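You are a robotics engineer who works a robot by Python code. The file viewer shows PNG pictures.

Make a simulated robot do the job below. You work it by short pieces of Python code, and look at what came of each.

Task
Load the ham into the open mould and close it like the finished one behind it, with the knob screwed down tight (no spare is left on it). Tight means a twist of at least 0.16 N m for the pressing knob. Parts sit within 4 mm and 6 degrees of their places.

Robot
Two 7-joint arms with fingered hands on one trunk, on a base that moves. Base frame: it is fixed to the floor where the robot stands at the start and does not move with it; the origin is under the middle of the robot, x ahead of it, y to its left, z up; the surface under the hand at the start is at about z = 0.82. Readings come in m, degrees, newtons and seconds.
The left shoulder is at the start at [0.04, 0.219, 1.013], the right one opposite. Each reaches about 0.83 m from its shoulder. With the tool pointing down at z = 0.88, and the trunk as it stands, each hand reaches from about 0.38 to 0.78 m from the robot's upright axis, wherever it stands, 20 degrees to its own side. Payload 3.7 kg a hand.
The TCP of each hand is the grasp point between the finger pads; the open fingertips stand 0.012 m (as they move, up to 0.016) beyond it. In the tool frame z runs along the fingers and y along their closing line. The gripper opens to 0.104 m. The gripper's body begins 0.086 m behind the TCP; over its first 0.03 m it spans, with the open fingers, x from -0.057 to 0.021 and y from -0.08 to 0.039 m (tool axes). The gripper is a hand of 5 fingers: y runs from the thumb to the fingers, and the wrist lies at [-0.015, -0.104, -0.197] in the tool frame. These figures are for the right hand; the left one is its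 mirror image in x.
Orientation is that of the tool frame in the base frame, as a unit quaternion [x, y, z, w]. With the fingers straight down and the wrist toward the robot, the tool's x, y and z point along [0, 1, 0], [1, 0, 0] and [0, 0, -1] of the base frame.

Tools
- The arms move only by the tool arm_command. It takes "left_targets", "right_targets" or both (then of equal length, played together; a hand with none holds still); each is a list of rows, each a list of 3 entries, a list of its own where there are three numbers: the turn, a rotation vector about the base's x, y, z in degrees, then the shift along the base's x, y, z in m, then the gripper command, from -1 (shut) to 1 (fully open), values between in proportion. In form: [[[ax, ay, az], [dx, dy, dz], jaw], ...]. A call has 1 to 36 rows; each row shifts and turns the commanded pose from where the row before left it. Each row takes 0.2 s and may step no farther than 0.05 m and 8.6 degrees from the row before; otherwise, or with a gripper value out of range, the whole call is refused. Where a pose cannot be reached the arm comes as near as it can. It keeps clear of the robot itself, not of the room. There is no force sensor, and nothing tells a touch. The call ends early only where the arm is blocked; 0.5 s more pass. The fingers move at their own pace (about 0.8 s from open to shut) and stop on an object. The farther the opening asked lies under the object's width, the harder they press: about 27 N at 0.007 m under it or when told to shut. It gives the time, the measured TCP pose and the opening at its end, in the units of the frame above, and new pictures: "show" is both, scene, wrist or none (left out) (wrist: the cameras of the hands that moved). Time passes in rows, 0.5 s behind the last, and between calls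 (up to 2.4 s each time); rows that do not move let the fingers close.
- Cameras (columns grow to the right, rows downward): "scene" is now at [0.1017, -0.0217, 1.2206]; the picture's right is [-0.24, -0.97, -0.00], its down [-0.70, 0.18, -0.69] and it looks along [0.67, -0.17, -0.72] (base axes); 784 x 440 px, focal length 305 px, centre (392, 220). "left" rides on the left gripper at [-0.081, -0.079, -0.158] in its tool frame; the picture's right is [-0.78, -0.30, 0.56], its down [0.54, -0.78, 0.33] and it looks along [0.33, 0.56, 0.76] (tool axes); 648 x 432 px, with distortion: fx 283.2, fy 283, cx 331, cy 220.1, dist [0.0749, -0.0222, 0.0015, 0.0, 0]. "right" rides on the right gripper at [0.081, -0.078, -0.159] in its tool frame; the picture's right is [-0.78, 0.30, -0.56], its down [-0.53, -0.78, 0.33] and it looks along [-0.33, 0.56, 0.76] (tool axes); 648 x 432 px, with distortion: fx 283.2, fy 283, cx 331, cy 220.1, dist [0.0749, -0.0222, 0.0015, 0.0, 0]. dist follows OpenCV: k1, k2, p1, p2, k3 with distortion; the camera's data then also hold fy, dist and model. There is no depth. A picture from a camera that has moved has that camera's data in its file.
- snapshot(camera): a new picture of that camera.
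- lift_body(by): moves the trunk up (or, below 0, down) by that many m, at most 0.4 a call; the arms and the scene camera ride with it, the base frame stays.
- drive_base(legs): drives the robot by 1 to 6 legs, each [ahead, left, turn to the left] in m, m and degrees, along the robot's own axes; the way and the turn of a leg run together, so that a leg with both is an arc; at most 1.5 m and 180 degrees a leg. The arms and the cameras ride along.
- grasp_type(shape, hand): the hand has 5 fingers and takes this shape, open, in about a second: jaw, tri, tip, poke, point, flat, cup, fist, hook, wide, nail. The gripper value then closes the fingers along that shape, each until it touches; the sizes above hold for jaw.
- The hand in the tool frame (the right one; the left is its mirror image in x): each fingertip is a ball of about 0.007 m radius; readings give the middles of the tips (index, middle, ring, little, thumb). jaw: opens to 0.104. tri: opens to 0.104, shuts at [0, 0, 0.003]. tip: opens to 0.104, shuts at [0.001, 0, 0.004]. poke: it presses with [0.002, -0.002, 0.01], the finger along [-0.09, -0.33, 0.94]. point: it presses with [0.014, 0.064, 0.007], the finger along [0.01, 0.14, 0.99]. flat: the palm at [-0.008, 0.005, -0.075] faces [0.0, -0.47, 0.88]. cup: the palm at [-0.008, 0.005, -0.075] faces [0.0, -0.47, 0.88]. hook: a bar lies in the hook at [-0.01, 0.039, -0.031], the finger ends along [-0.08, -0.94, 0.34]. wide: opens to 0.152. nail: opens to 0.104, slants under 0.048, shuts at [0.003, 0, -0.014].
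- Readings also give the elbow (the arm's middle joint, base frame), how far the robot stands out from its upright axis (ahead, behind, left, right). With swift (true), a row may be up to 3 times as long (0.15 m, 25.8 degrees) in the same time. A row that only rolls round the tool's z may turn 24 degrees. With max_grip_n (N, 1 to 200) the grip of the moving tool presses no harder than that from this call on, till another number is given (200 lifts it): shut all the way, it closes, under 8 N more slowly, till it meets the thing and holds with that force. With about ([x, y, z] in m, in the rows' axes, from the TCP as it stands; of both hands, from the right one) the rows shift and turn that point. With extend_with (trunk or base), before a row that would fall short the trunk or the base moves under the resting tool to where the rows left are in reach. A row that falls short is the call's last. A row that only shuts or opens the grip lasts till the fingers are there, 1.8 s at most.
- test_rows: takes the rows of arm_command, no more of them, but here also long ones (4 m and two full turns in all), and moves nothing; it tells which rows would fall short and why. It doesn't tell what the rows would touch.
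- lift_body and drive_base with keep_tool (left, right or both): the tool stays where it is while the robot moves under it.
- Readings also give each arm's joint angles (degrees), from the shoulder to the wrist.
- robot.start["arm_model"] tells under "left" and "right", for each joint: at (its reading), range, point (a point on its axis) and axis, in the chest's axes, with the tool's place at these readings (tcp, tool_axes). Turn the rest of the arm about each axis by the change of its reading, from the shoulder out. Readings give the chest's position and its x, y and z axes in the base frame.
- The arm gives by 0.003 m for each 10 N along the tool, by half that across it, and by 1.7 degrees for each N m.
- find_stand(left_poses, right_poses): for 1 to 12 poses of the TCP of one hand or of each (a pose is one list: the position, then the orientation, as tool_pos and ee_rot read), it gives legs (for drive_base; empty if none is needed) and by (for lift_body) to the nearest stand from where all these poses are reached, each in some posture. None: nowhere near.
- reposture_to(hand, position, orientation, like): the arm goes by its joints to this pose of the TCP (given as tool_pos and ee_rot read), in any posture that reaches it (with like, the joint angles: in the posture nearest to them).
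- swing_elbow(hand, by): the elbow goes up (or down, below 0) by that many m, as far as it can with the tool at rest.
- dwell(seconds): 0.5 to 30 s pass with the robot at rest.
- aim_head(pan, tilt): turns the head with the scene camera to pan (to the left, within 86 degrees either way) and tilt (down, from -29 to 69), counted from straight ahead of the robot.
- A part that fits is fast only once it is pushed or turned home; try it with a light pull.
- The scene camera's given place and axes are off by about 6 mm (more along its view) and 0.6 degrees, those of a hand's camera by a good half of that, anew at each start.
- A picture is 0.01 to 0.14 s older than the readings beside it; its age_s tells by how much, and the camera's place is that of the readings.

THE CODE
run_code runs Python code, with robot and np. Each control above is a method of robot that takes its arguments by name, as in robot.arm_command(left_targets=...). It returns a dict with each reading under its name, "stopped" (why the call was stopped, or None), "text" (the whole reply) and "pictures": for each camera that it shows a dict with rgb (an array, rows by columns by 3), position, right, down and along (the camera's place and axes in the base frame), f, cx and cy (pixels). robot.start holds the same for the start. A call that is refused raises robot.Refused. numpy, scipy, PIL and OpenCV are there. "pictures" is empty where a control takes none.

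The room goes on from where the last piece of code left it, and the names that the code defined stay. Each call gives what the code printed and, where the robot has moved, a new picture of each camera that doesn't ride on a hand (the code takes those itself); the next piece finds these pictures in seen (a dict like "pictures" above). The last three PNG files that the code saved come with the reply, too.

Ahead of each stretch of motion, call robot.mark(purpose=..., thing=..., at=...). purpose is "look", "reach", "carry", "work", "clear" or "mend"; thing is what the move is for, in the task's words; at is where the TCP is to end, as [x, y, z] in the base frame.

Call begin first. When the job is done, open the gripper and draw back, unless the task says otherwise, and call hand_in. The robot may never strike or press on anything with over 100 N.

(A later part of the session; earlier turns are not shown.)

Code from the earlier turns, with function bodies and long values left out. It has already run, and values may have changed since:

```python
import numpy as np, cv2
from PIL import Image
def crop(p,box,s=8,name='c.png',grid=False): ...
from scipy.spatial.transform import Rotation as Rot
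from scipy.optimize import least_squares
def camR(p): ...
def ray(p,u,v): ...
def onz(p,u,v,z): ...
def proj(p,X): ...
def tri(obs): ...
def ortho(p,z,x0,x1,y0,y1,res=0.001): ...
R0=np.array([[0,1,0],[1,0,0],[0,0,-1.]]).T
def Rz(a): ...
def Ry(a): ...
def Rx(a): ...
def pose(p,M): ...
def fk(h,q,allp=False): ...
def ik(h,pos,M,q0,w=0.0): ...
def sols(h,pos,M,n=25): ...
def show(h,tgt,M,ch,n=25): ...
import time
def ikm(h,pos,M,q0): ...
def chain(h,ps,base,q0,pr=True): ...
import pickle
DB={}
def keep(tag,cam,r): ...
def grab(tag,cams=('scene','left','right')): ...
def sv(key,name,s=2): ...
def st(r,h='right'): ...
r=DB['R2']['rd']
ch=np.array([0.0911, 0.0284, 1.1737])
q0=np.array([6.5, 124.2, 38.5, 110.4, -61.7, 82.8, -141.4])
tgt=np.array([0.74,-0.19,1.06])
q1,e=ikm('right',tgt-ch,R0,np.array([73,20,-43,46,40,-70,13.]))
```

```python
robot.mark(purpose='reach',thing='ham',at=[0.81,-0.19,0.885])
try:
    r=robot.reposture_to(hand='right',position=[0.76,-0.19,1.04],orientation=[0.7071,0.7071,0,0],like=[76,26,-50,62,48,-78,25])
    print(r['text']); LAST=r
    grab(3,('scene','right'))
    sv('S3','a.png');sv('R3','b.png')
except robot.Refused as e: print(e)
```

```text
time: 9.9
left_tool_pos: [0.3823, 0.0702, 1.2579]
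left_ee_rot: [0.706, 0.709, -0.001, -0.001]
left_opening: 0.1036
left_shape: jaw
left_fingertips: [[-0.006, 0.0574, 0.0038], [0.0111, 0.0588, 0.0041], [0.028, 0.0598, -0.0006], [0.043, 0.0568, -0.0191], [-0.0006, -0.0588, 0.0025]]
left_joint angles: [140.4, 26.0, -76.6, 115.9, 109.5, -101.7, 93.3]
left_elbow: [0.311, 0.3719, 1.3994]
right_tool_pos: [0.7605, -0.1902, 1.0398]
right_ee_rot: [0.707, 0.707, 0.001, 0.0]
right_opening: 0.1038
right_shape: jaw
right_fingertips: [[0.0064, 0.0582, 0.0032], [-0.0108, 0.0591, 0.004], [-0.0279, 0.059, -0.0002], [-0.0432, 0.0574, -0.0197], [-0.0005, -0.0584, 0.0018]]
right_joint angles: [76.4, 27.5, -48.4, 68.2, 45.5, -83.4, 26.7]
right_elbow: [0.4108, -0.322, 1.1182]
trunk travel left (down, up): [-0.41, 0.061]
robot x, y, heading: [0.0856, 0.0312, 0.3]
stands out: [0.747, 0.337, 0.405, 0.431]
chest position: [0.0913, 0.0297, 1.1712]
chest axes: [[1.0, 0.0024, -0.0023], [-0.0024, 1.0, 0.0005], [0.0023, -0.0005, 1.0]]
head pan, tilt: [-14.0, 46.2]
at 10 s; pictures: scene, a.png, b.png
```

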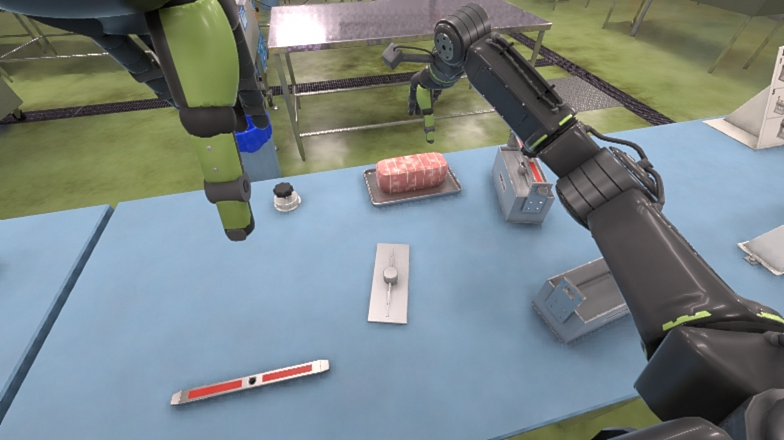

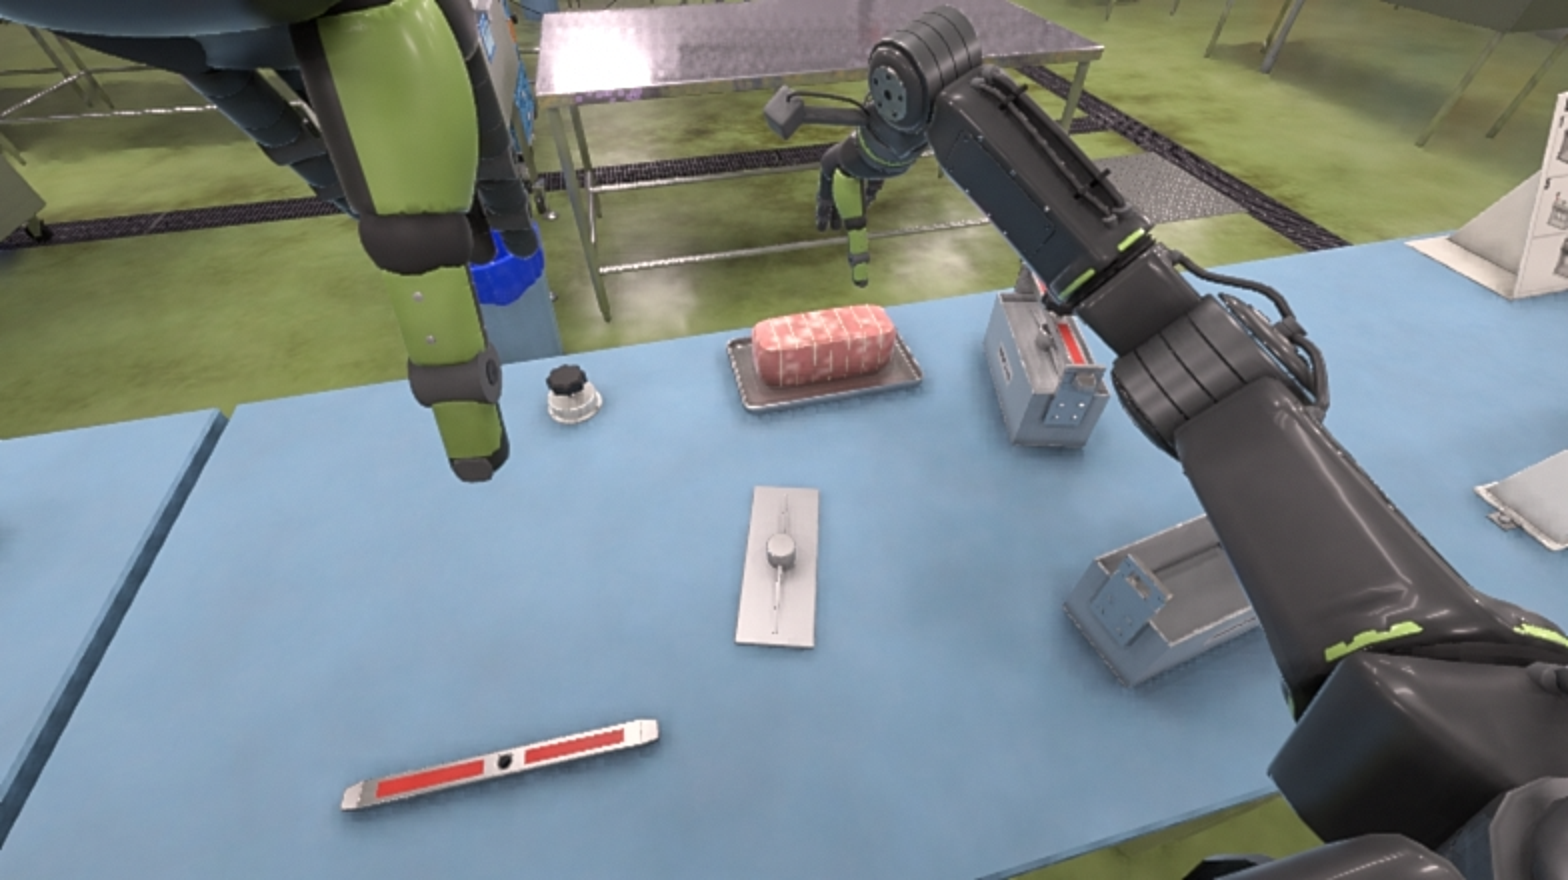

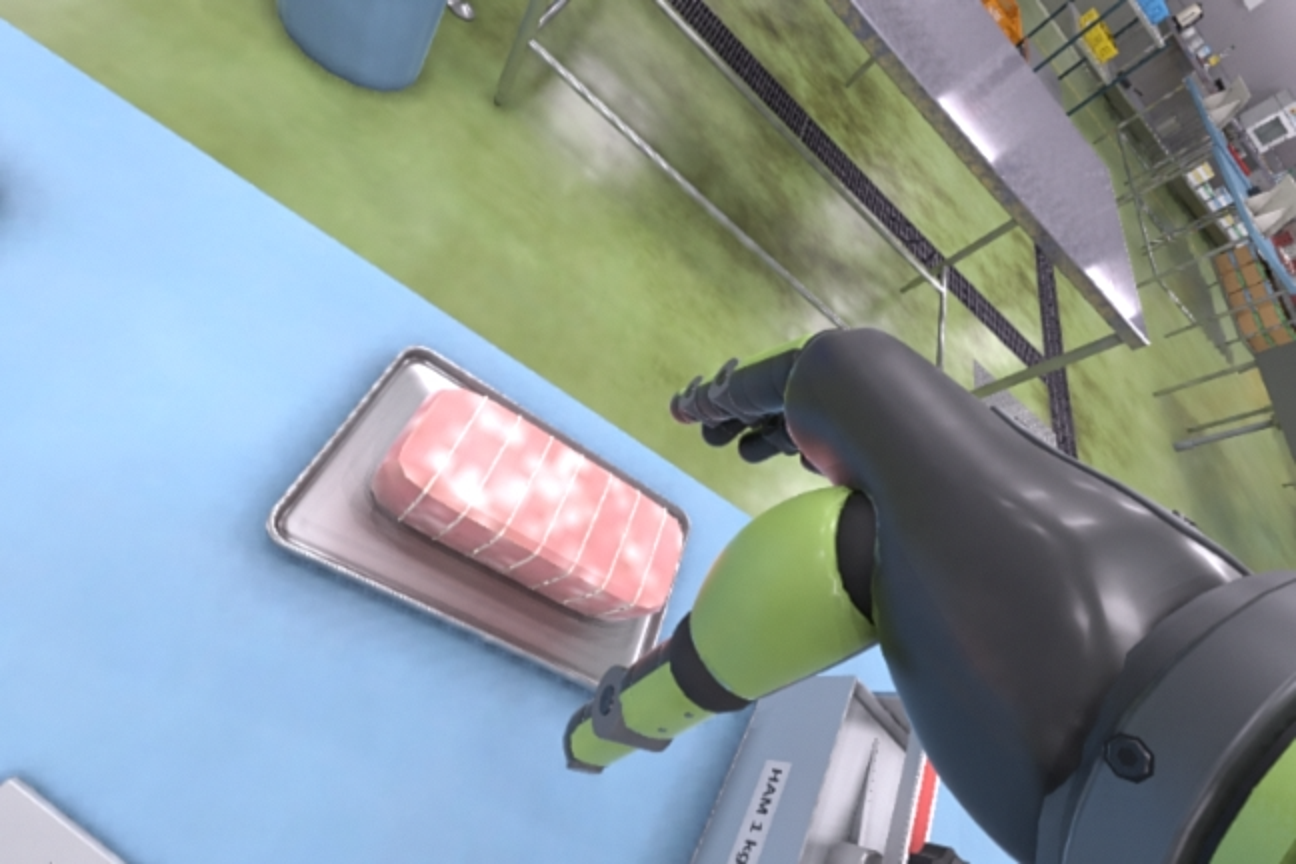

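```python
src='''
from scipy.ndimage import map_coordinates, gaussian_filter1d
from PIL import ImageDraw
PRM=dict(tz=0.83,
 lx=0.525,ly=-0.069,la=-17.5,lL=0.186,lW=0.073,lz=0.835,
 mx=0.380,my=-0.428,ma=-82.,mL=0.196,mW=0.081,mz=0.92,eW=0.04,ez=0.965,eL=0.204,
 fx=0.72,fy=-0.465,fa=-17.,
 bx=0.395,by=0.195,ba=-91.,bz=0.842,br0=0.016,br1=0.097,brw=0.012,bW=0.018,
 rx=0.805,ry=-0.195,ra=-90.,rL=0.236,rW=0.135,rz=0.845,
 e0=0.226,e1=0.925,ea=0.)
MNT={c:np.zeros(6) for c in ('scene','left','right')}
PN={}
def cpose(k,mnt=None,pn=None):
    p=DB[k]; m=(mnt or MNT)[p['cam']]; n=(pn if pn is not None else PN).get(k,np.zeros(6))
    if '_R' not in p: p['_R']=camR(p)
    Rc=p['_R']; o=np.array(p['position'])+Rc@m[:3]+n[:3]
    Rn=cv2.Rodrigues(n[3:])[0]@Rc@cv2.Rodrigues(m[3:])[0]
    return o,Rn
def C(k):
    o,Rn=cpose(k); q={a:b for a,b in DB[k].items() if a!='_R'}
    q.update(position=o,right=Rn[:,0],down=Rn[:,1],along=Rn[:,2]); return q
def frame(x,y,a):
    c,s=np.cos(np.radians(a)),np.sin(np.radians(a))
    return lambda u,v,z: np.array([x+c*u-s*v,y+s*u+c*v,z])
def rect(F,nm,T,u0,u1,v0,v1,z,ty,m=0.08):
    du,dv=(u1-u0)*m,(v1-v0)*max(m,0.15); ce=T((u0+u1)/2,(v0+v1)/2,z)
    F[nm+'+v']=(T(u0+du,v1,z),T(u1-du,v1,z),ty,ce);F[nm+'-v']=(T(u0+du,v0,z),T(u1-du,v0,z),ty,ce)
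    F[nm+'+u']=(T(u1,v0+dv,z),T(u1,v1-dv,z),ty,ce);F[nm+'-u']=(T(u0,v0+dv,z),T(u0,v1-dv,z),ty,ce)
EXTRA=[]
def feats(p):
    F={}
    T=frame(p['lx'],p['ly'],p['la']); rect(F,'lid',T,-p['lL']/2,p['lL']/2,-p['lW']/2,p['lW']/2,p['lz'],'R')
    for nm,T in (('m',frame(p['mx'],p['my'],p['ma'])),('f',frame(p['fx'],p['fy'],p['fa']))):
        rect(F,nm+'rim',T,-p['mL']/2,p['mL']/2,-p['mW']/2,p['mW']/2,p['mz'],'ridge')
        for s,sn in((1,'+'),(-1,'-')):
            F[nm+'ear'+sn]=(T(s*p['eL']/2,-p['eW']*.4,p['ez']),T(s*p['eL']/2,p['eW']*.4,p['ez']),'ridge',T(0,0,p['ez']))
    T=frame(p['bx'],p['by'],p['ba'])
    rect(F,'barA',T,p['br0'],p['br1'],-p['brw']/2,p['brw']/2,p['bz'],'red',0.06)
    rect(F,'barB',T,-p['br1'],-p['br0'],-p['brw']/2,p['brw']/2,p['bz'],'red',0.06)
    T=frame(p['rx'],p['ry'],p['ra']); rect(F,'tray',T,-p['rL']/2,p['rL']/2,-p['rW']/2,p['rW']/2,p['rz'],'ridge',0.12)
    T=frame(0,0,p['ea'])
    for i,(a,b) in enumerate(((-0.42,-0.3),(-0.08,0.1),(0.2,0.5))):
        F['far%d'%i]=(T(p['e1'],a,p['tz']),T(p['e1'],b,p['tz']),'blue',T(0.5,0,p['tz']))
    for f in EXTRA: f(p,F)
    return F
def chan(p,ty):
    c=p.setdefault('_c',{})
    if ty not in c:
        im=p['rgb'].astype(float)
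        c[ty]={'R':im[...,0],'ridge':im[...,0],'red':im[...,0]-im[...,1],'blue':im[...,2]-im[...,0],'dark':-im[...,0],'nblue':im[...,0]-im[...,2]}[ty]
    return c[ty]
def norm_uv(p,uv):
    uv=np.atleast_2d(np.array(uv,float))
    if 'dist' in p:
        K=np.array([[p['f'],0,p['cx']],[0,p['fy'],p['cy']],[0,0,1.]])
        return cv2.undistortPointsIter(uv[:,None,:],K,np.array(p['dist'],float),None,None,(3,50,1e-9))[:,0]
    return (uv-[p['cx'],p['cy']])/p['f']
def measure(k,A,B,ty,ce,w=3.,thr=None):
    p=C(k); im=chan(DB[k],ty); H,W=im.shape
    cc=(np.array([A,B])-p['position'])@camR(p)
    if (cc[:,2]<0.02).any() or (np.hypot(cc[:,0],cc[:,1])/cc[:,2]>2.2).any(): return None
    ab=proj(p,[A,B]); n=int(np.clip(np.linalg.norm(ab[1]-ab[0])/1.2,4,60))
    X=A+np.linspace(0,1,n)[:,None]*(B-A); uv=proj(p,X); t=proj(p,X+(B-A)*1e-3)-uv; t/=np.linalg.norm(t,axis=1)[:,None]
    nr=np.c_[-t[:,1],t[:,0]]; inn=proj(p,X+(ce-(A+B)/2)*1e-3)-uv; nr*=-np.sign((nr*inn).sum(1))[:,None]
    s=np.arange(-w-2.5,w+2.51,0.25); G=uv[:,None,:]+s[None,:,None]*nr[:,None,:]
    ok=(G[...,0].min(1)>0)&(G[...,0].max(1)<W-1)&(G[...,1].min(1)>0)&(G[...,1].max(1)<H-1)
    if ok.sum()<4: return None
    pr=map_coordinates(im,[G[...,1],G[...,0]],order=1,mode='nearest')
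    if ty=='ridge':
        pr=gaussian_filter1d(pr,2,axis=1); sc=np.minimum(pr-np.roll(pr,8,1),pr-np.roll(pr,-8,1)); sc2=pr-(np.roll(pr,6,1)+np.roll(pr,-6,1))/2; th=thr or 12
    else: sc=sc2=-gaussian_filter1d(pr,2.5,axis=1,order=1)*4; th=thr or 9
    sc2=np.where(np.abs(s)[None]<=w,sc2,-1e3); j=sc2.argmax(1); v=sc[np.arange(n),j]
    ok&=(v>th)&(np.abs(s[j])<w-0.1)
    if ok.sum()<4: return None
    i=np.arange(n); a,b,c=sc2[i,j-1],sc2[i,j],sc2[i,j+1]; off=s[j]+0.25*np.clip(0.5*(a-c)/(a-2*b+c-1e-9),-1,1)
    idx=i[ok]; o=off[ok]; best=None
    for a_ in range(0,len(idx),max(1,len(idx)//8)):
        for b_ in range(a_+2,len(idx),max(1,len(idx)//8)):
            sl=(o[b_]-o[a_])/(idx[b_]-idx[a_])
            if abs(sl)>0.12: continue
            inl=np.abs(o[a_]+sl*(idx-idx[a_])-o)<0.5
            if best is None or inl.sum()>best.sum(): best=inl
    if best is None or best.sum()<max(4,0.3*n): return None
    co=np.polyfit(idx[best],o[best],1); ii=np.percentile(idx[best],[15,85]).round().astype(int)
    pts=uv[ii]+np.polyval(co,ii)[:,None]*nr[ii]
    return pts
OBS={}; PTS={}; SKIP=set()
def measure_all(keys,w=3.,only=None):
    F=feats(PRM)
    for k in keys:
        for nm,(A,B,ty,ce) in F.items():
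            if only and not any(nm.startswith(o) for o in only): continue
            OBS.pop((k,nm),None)
            if (k,nm) in SKIP or any(k==a and nm.startswith(b) for a,b in SKIP): continue
            m=measure(k,A,B,ty,ce,w)
            if m is not None: OBS[(k,nm)]=(m,norm_uv(DB[k],m))
PFUN={}
PRI={}
def solve(free=None,fixcam=False,verbose=True,keys=None,sig=0.35):
    names=[n for n in PRM if free is None or n in free]
    obs={a:b for a,b in OBS.items() if keys is None or a[0] in keys}
    pts={a:b for a,b in PTS.items() if keys is None or a[0] in keys}
    ks=sorted({a[0] for a in obs}|{a[0] for a in pts}); cams=[] if fixcam else list(MNT)
    sc=np.array([1 if n[1:]=='a' or n.endswith('_a') else 0.001 for n in names])
    s6=np.r_[[0.001]*3,[0.002]*3]
    x0=np.r_[np.array([PRM[n] for n in names])/sc,np.concatenate([MNT[c]/s6 for c in cams]+[PN.get(k,np.zeros(6))/s6 for k in ks])]
    pn_={a:norm_uv(DB[a[0]],b[:2])[0] for a,b in pts.items()}
    ol=list(obs); oi=np.array([ks.index(a[0]) for a in ol],int); ON=np.array([np.c_[obs[a][1],np.ones(2)] for a in ol]).reshape(-1,2,3)
    def unpack(x):
        p=dict(PRM); p.update(zip(names,x[:len(names)]*sc)); y=x[len(names):].reshape(-1,6)*s6
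        m=dict(MNT); m.update(zip(cams,y)); return p,m,dict(zip(ks,y[len(cams):]))
    cache={}
    def res(x,det=False):
        p,m,pn=unpack(x); key=x[:len(names)].tobytes()
        if key not in cache:
            if len(cache)>3: cache.clear()
            F=feats(p); cache[key]=(np.array([F[a[1]][0] for a in ol]).reshape(-1,3),np.array([F[a[1]][1] for a in ol]).reshape(-1,3),[PFUN[a[1]](p) for a in pts])
        A,B,PX=cache[key]
        cp=[cpose(k,m,pn) for k in ks]; O=np.array([c[0] for c in cp]);RR=np.array([c[1] for c in cp])
        nn=np.einsum('nij,ni->nj',RR[oi],np.cross(A-O[oi],B-O[oi])); nn/=np.linalg.norm(nn[:,:2],axis=1)[:,None]
        r1=np.einsum('nkj,nj->nk',ON,nn)*290
        r2=[]
        for (a,b),X in zip(pts.items(),PX):
            o,Rn=cp[ks.index(a[0])]; c=(X-o)@Rn; r2.append((c[:2]/c[2]-pn_[a])*290)
        r2=np.array(r2).reshape(-1,2)
        if det: return r1,r2
        rob=lambda r: np.sign(r)*np.sqrt(4*np.log1p(r*r/4)+1e-12)
        pr=[m[c]/(np.r_[[0.004,0.004,0.006],[0.007]*3]*(1 if c=='scene' else 0.6)) for c in cams]+[pn[k]/np.r_[[0.001]*3,[0.0017]*3] for k in ks]
        pp=[(p[n]-PRI[n][0])/PRI[n][1] if n in PRI else (p[n]-PRM[n])/s_/50 for n,s_ in zip(names,sc)]
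        return np.r_[rob(r1.ravel()/sig),rob(r2.ravel()/0.5),np.concatenate(pr),pp]
    r=least_squares(res,x0,max_nfev=25,diff_step=None,x_scale=1.0)
    p,m,pn=unpack(r.x); PRM.update(p); MNT.update(m); PN.update(pn)
    r1,r2=res(r.x,True); sd=np.sqrt(np.diag(np.linalg.inv(r.jac.T@r.jac)))
    if verbose:
        print('n',len(r1),'med',np.median(np.abs(r1)) if len(r1) else None,'bad',[(a,np.round(b,1).tolist()) for a,b in list(zip(ol,r1))+list(zip(pts,r2)) if np.abs(b).max()>1.2])
        print({n:(round(float(PRM[n]),4),round(float(s),1)) for n,s in zip(names,sd)})
        for c in cams: print(c,np.round(MNT[c][:3]*1000,1),np.round(np.degrees(MNT[c][3:]),2))
def overlay(k,name,box=None,s=2,extra=(),only=None,obs=True):
    p=C(k); H,W=p['rgb'].shape[:2]; box=box or (0,0,W,H)
    im=Image.fromarray(p['rgb']).crop(box); im=im.resize((im.size[0]*s,im.size[1]*s),Image.BICUBIC); d=ImageDraw.Draw(im)
    tf=lambda uv:[tuple(q) for q in (np.array(uv)-box[:2]+.5)*s]
    def line(A,B,col):
        X=np.array(A)+np.linspace(0,1,8)[:,None]*(np.array(B)-np.array(A)); c=(X-p['position'])@camR(p)
        if (c[:,2]>0.02).all() and (np.hypot(c[:,0],c[:,1])/c[:,2]<2).all(): d.line(tf(proj(p,X)),fill=col)
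    for nm,(A,B,ty,ce) in feats(PRM).items():
        if only is not None and not any(nm.startswith(o) for o in only): continue
        line(A,B,(255,255,0))
        if obs and (k,nm) in OBS:
            for x,y in tf(OBS[(k,nm)][0]): d.ellipse([x-2,y-2,x+2,y+2],fill=(255,0,255))
    for A,B in extra: line(A,B,(0,255,0))
    if s>=4:
        for x in range((box[0]//10+1)*10,box[2],10):
            X=(x-box[0]+.5)*s; d.line([(X,0),(X,8)],fill=(255,255,0)); d.text((X+2,8),str(x),fill=(255,255,0))
        for y in range((box[1]//10+1)*10,box[3],10):
            Y=(y-box[1]+.5)*s; d.line([(0,Y),(8,Y)],fill=(255,255,0)); d.text((10,Y-4),str(y),fill=(255,255,0))
    im.save(name)
'''
exec(src)
overlay('S2','a.png');overlay('R2','b.png');overlay('L2','c.png')
```

```text
at 10 s; pictures: a.png, b.png, c.png
```

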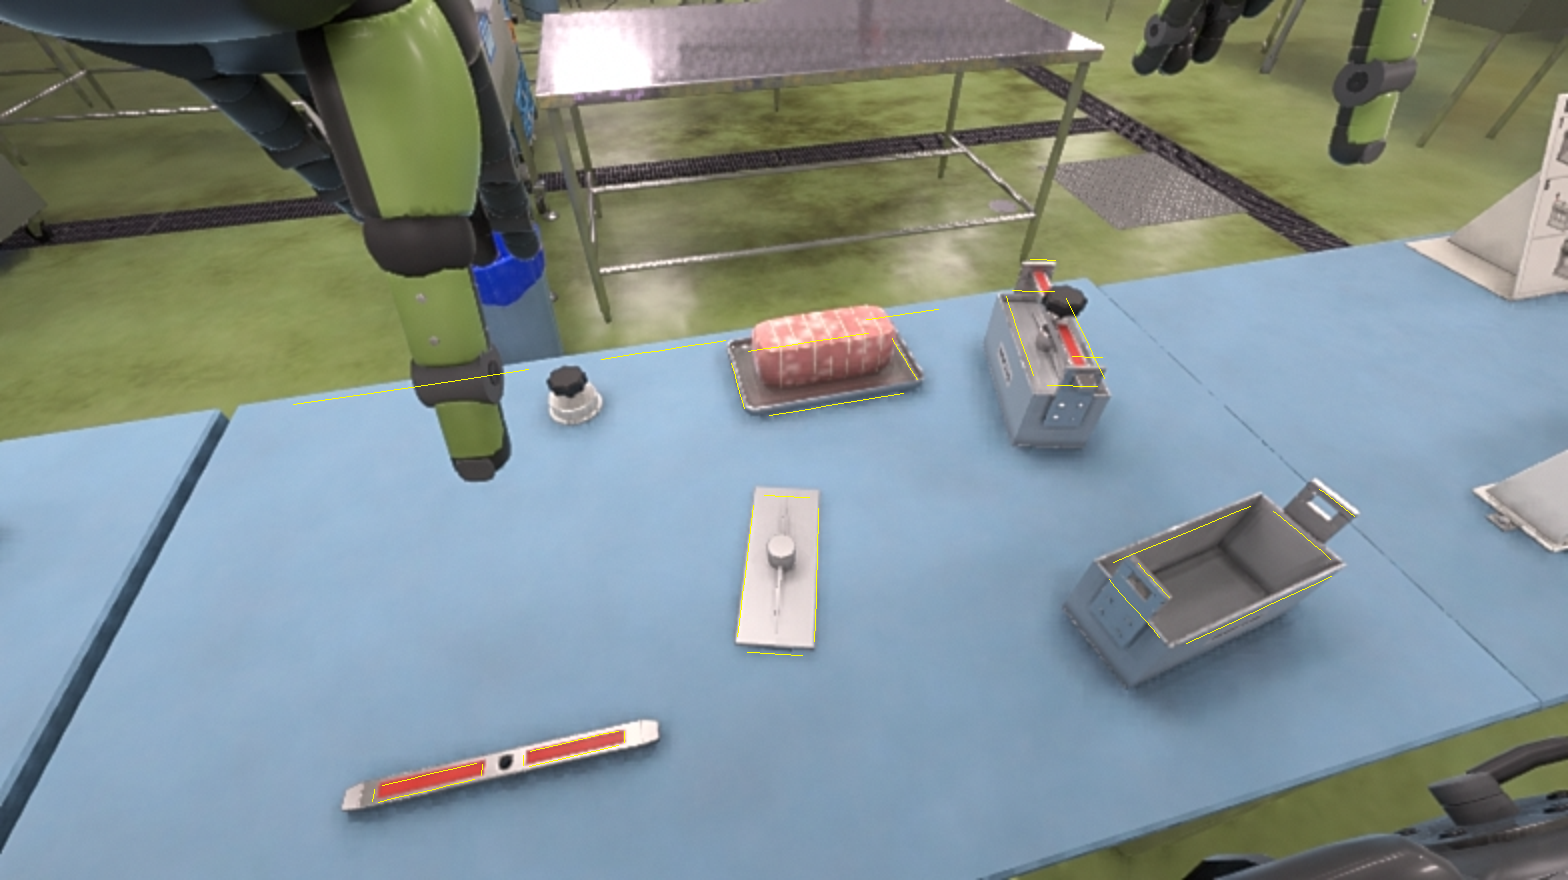

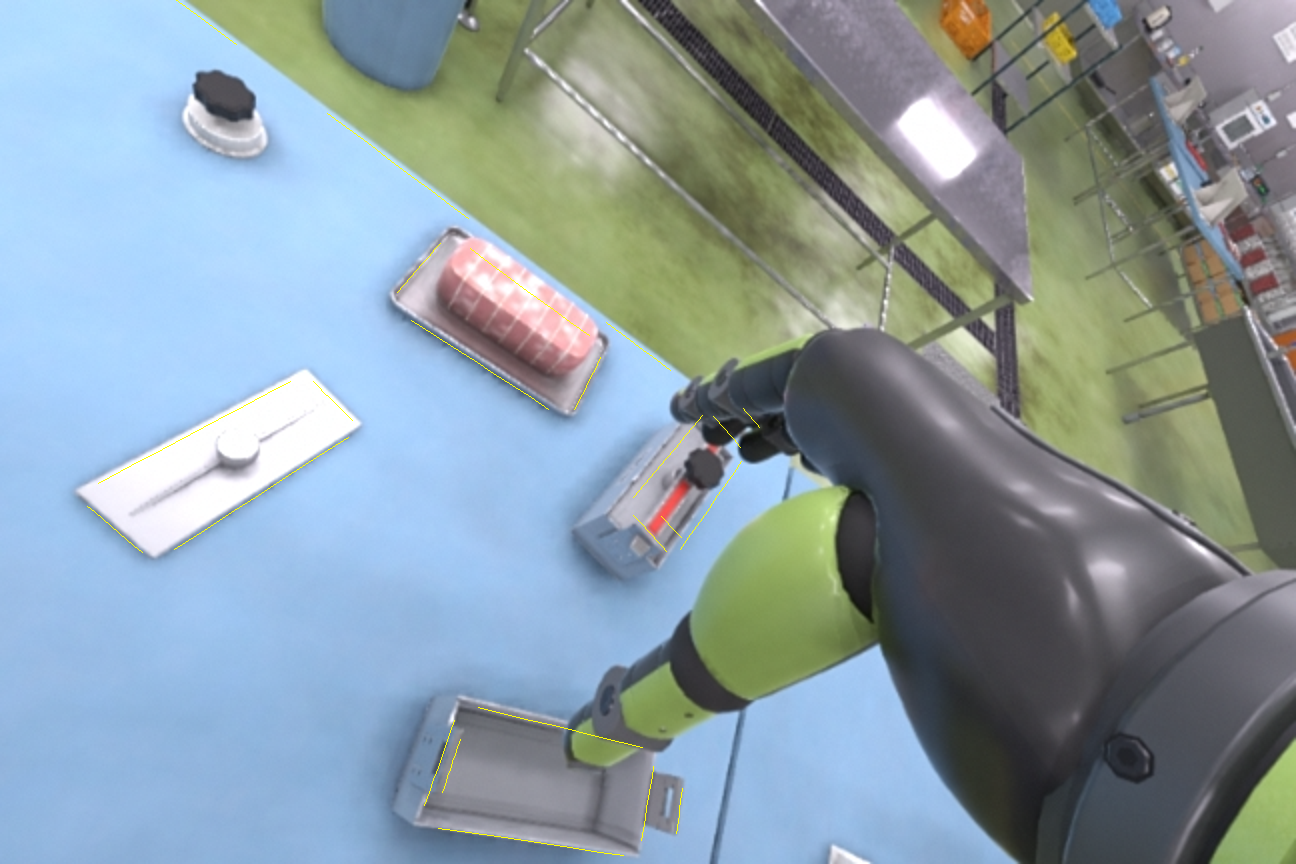

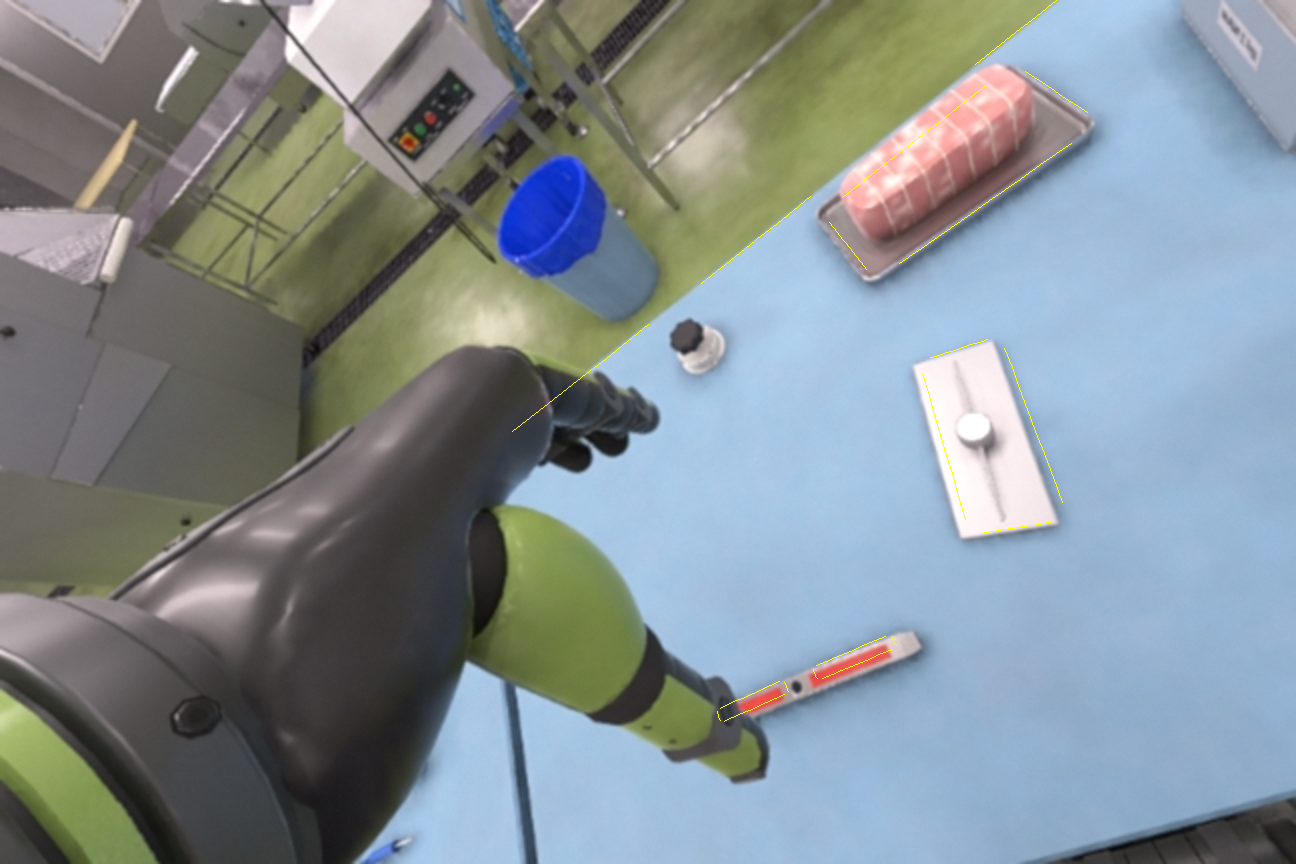

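```python
t=time.time()
KEYS=list(DB)
PRM.update(fx=0.712,fy=-0.455)
measure_all(KEYS,7,only=['lid','bar','far']); solve(verbose=True,sig=0.7)
print(time.time()-t)
measure_all(KEYS,4,only=['lid','bar','far','m','tray']); 
for k in KEYS:
    if k!='R3': OBS.pop((k,'tray+v'),None); SKIP.add((k,'tray+v'))
    SKIP.add((k,'mrim-u')) if k[0]=='S' else None
solve(sig=0.6)
print(time.time()-t)
overlay('S2','a.png');overlay('R2','b.png');overlay('R3','c.png')
```

```text
n 99 med 0.08632750696783459 bad []
{'tz': (0.8173, 4.5), 'lx': (0.5326, 2.7), 'ly': (-0.0646, 2.3), 'la': (-17.6934, 0.3), 'lL': (0.1915, 1.2), 'lW': (0.0749, 0.6), 'lz': (0.822, 3.7), 'mx': (0.38, 50.0), 'my': (-0.428, 50.0), 'ma': (-82.0, 50.0), 'mL': (0.196, 50.0), 'mW': (0.081, 50.0), 'mz': (0.92, 50.0), 'eW': (0.04, 50.0), 'ez': (0.965, 50.0), 'eL': (0.204, 50.0), 'fx': (0.712, 50.0), 'fy': (-0.455, 50.0), 'fa': (-17.0, 50.0), 'bx': (0.3936, 2.6), 'by': (0.2039, 3.0), 'ba': (-91.6601, 0.2), 'bz': (0.8299, 3.9), 'br0': (0.016, 0.6), 'br1': (0.0972, 1.4), 'brw': (0.0119, 0.4), 'bW': (0.018, 50.0), 'rx': (0.805, 50.0), 'ry': (-0.195, 50.0), 'ra': (-90.0, 50.0), 'rL': (0.236, 50.0), 'rW': (0.135, 50.0), 'rz': (0.845, 50.0), 'e0': (0.226, 50.0), 'e1': (0.9443, 4.0), 'ea': (-0.0474, 0.2)}
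scene [-3.4  3.6 -0.8] [-0.57 -0.16  0.18]
left [ 0.3 -1.6 -1.9] [ 0.09 -0.   -0.24]
right [0.  0.2 0.3] [-0.08 -0.04  0.15]
2.777496337890625
n 159 med 0.10197653647407649 bad [(('S0', 'mrim-u'), [3.1, 2.9]), (('R0', 'mrim-u'), [-4.6, -4.3]), (('S1', 'tray+u'), [-3.5, -3.5])]
{'tz': (0.8197, 3.7), 'lx': (0.5327, 2.2), 'ly': (-0.0644, 2.0), 'la': (-17.6993, 0.2), 'lL': (0.1913, 0.6), 'lW': (0.0747, 0.4), 'lz': (0.8231, 2.7), 'mx': (0.3822, 3.3), 'my': (-0.4295, 16.7), 'ma': (-81.888, 0.3), 'mL': (0.1855, 33.6), 'mW': (0.0853, 0.6), 'mz': (0.9114, 3.0), 'eW': (0.04, 50.0), 'ez': (0.9559, 26.5), 'eL': (0.2081, 20.0), 'fx': (0.712, 50.0), 'fy': (-0.455, 50.0), 'fa': (-17.0, 50.0), 'bx': (0.3941, 2.4), 'by': (0.2041, 2.3), 'ba': (-91.6373, 0.2), 'bz': (0.8302, 2.9), 'br0': (0.0161, 0.3), 'br1': (0.0976, 0.5), 'brw': (0.0119, 0.3), 'bW': (0.018, 50.0), 'rx': (0.8159, 22.5), 'ry': (-0.1953, 2.3), 'ra': (-90.1414, 0.4), 'rL': (0.247, 1.4), 'rW': (0.1296, 44.7), 'rz': (0.8349, 3.3), 'e0': (0.226, 50.0), 'e1': (0.9426, 3.4), 'ea': (-0.0655, 0.2)}
scene [-3.3  4.2 -0.2] [-0.46 -0.21  0.16]
left [ 0.4 -1.7 -1.8] [ 0.12 -0.05 -0.25]
right [-0.  -0.1 -0.2] [-0.1  -0.03  0.22]
5.817995071411133
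at 10 s; pictures: a.png, b.png, c.png
```

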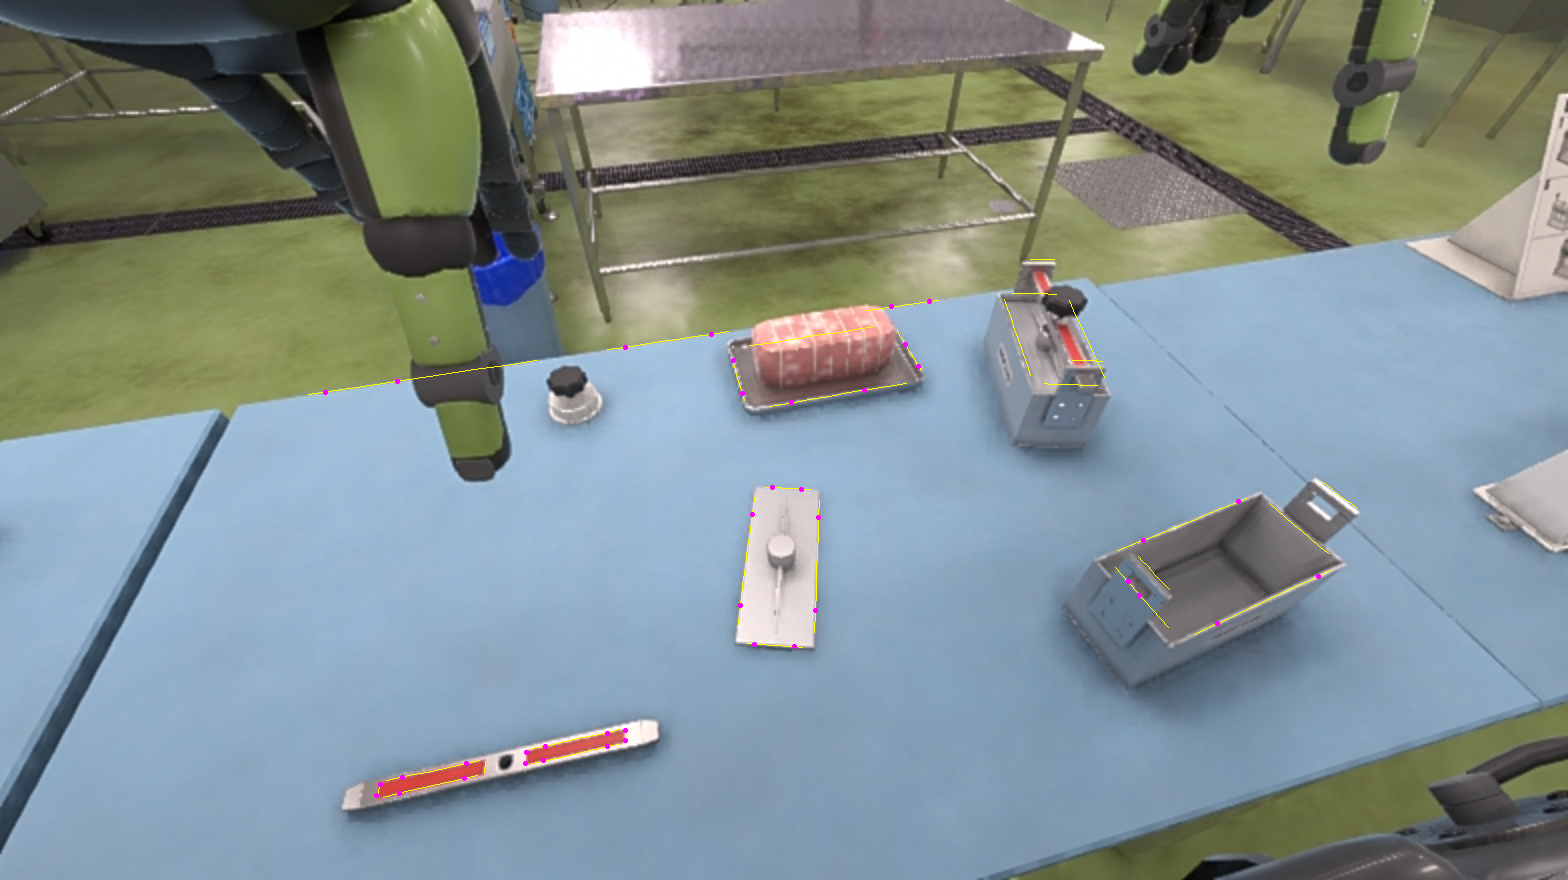

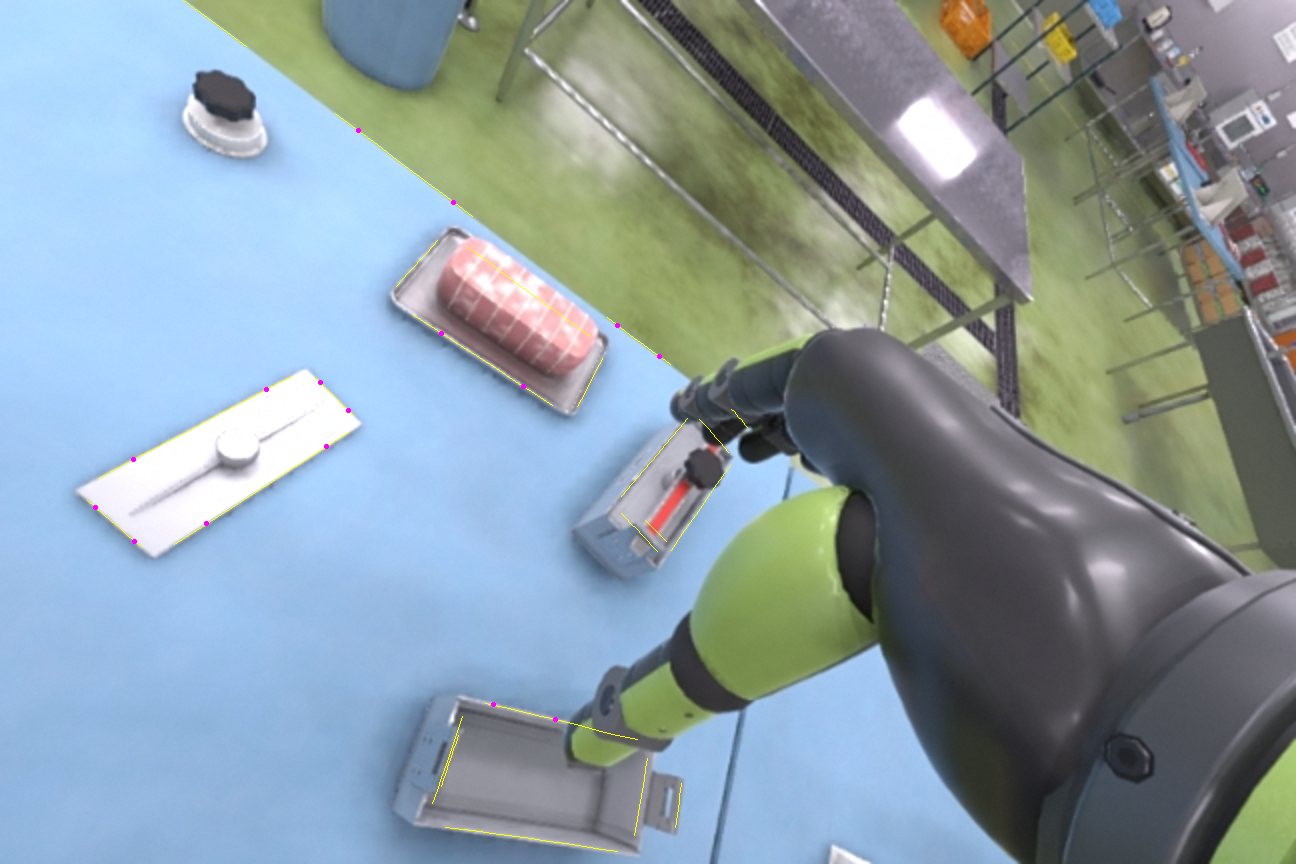

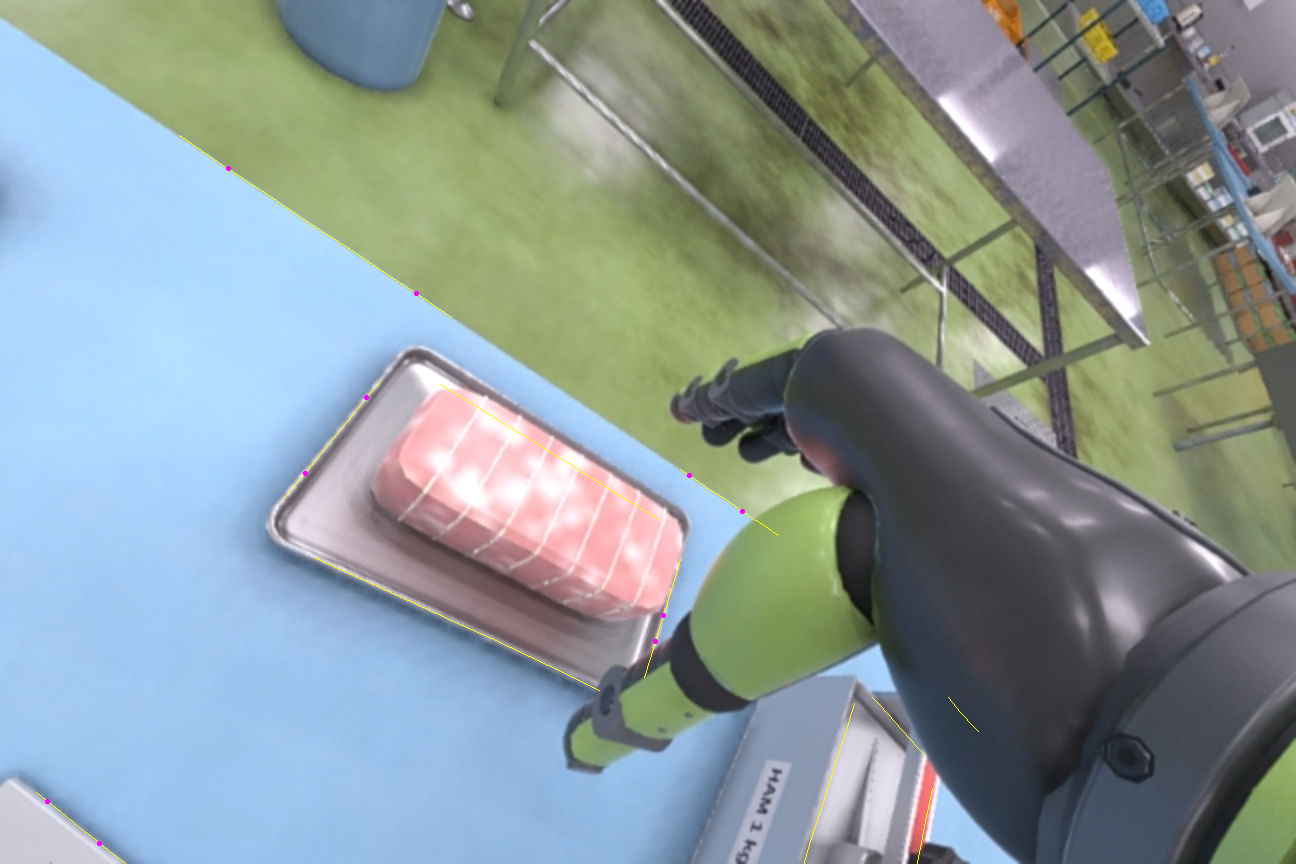

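```python
def zoom(k,X,half,s,name,ar=1.0):
    u,v=proj(C(k),X)[0]; b=(int(u-half*ar),int(v-half),int(u+half*ar),int(v+half)); print(k,b,s); crop(DB[k],b,s,name,True)
zoom('S2',[0.382,-0.43,0.9],60,9,'a.png',1.4)
zoom('R2',[0.382,-0.43,0.9],55,9,'b.png',1.5)
zoom('R1',[0.382,-0.43,0.9],55,9,'c.png',1.5)
```

```text
S2 (524, 223, 692, 343) 9
R2 (190, 333, 355, 443) 9
R1 (196, 273, 361, 383) 9
at 10 s; pictures: a.png, b.png, c.png
```

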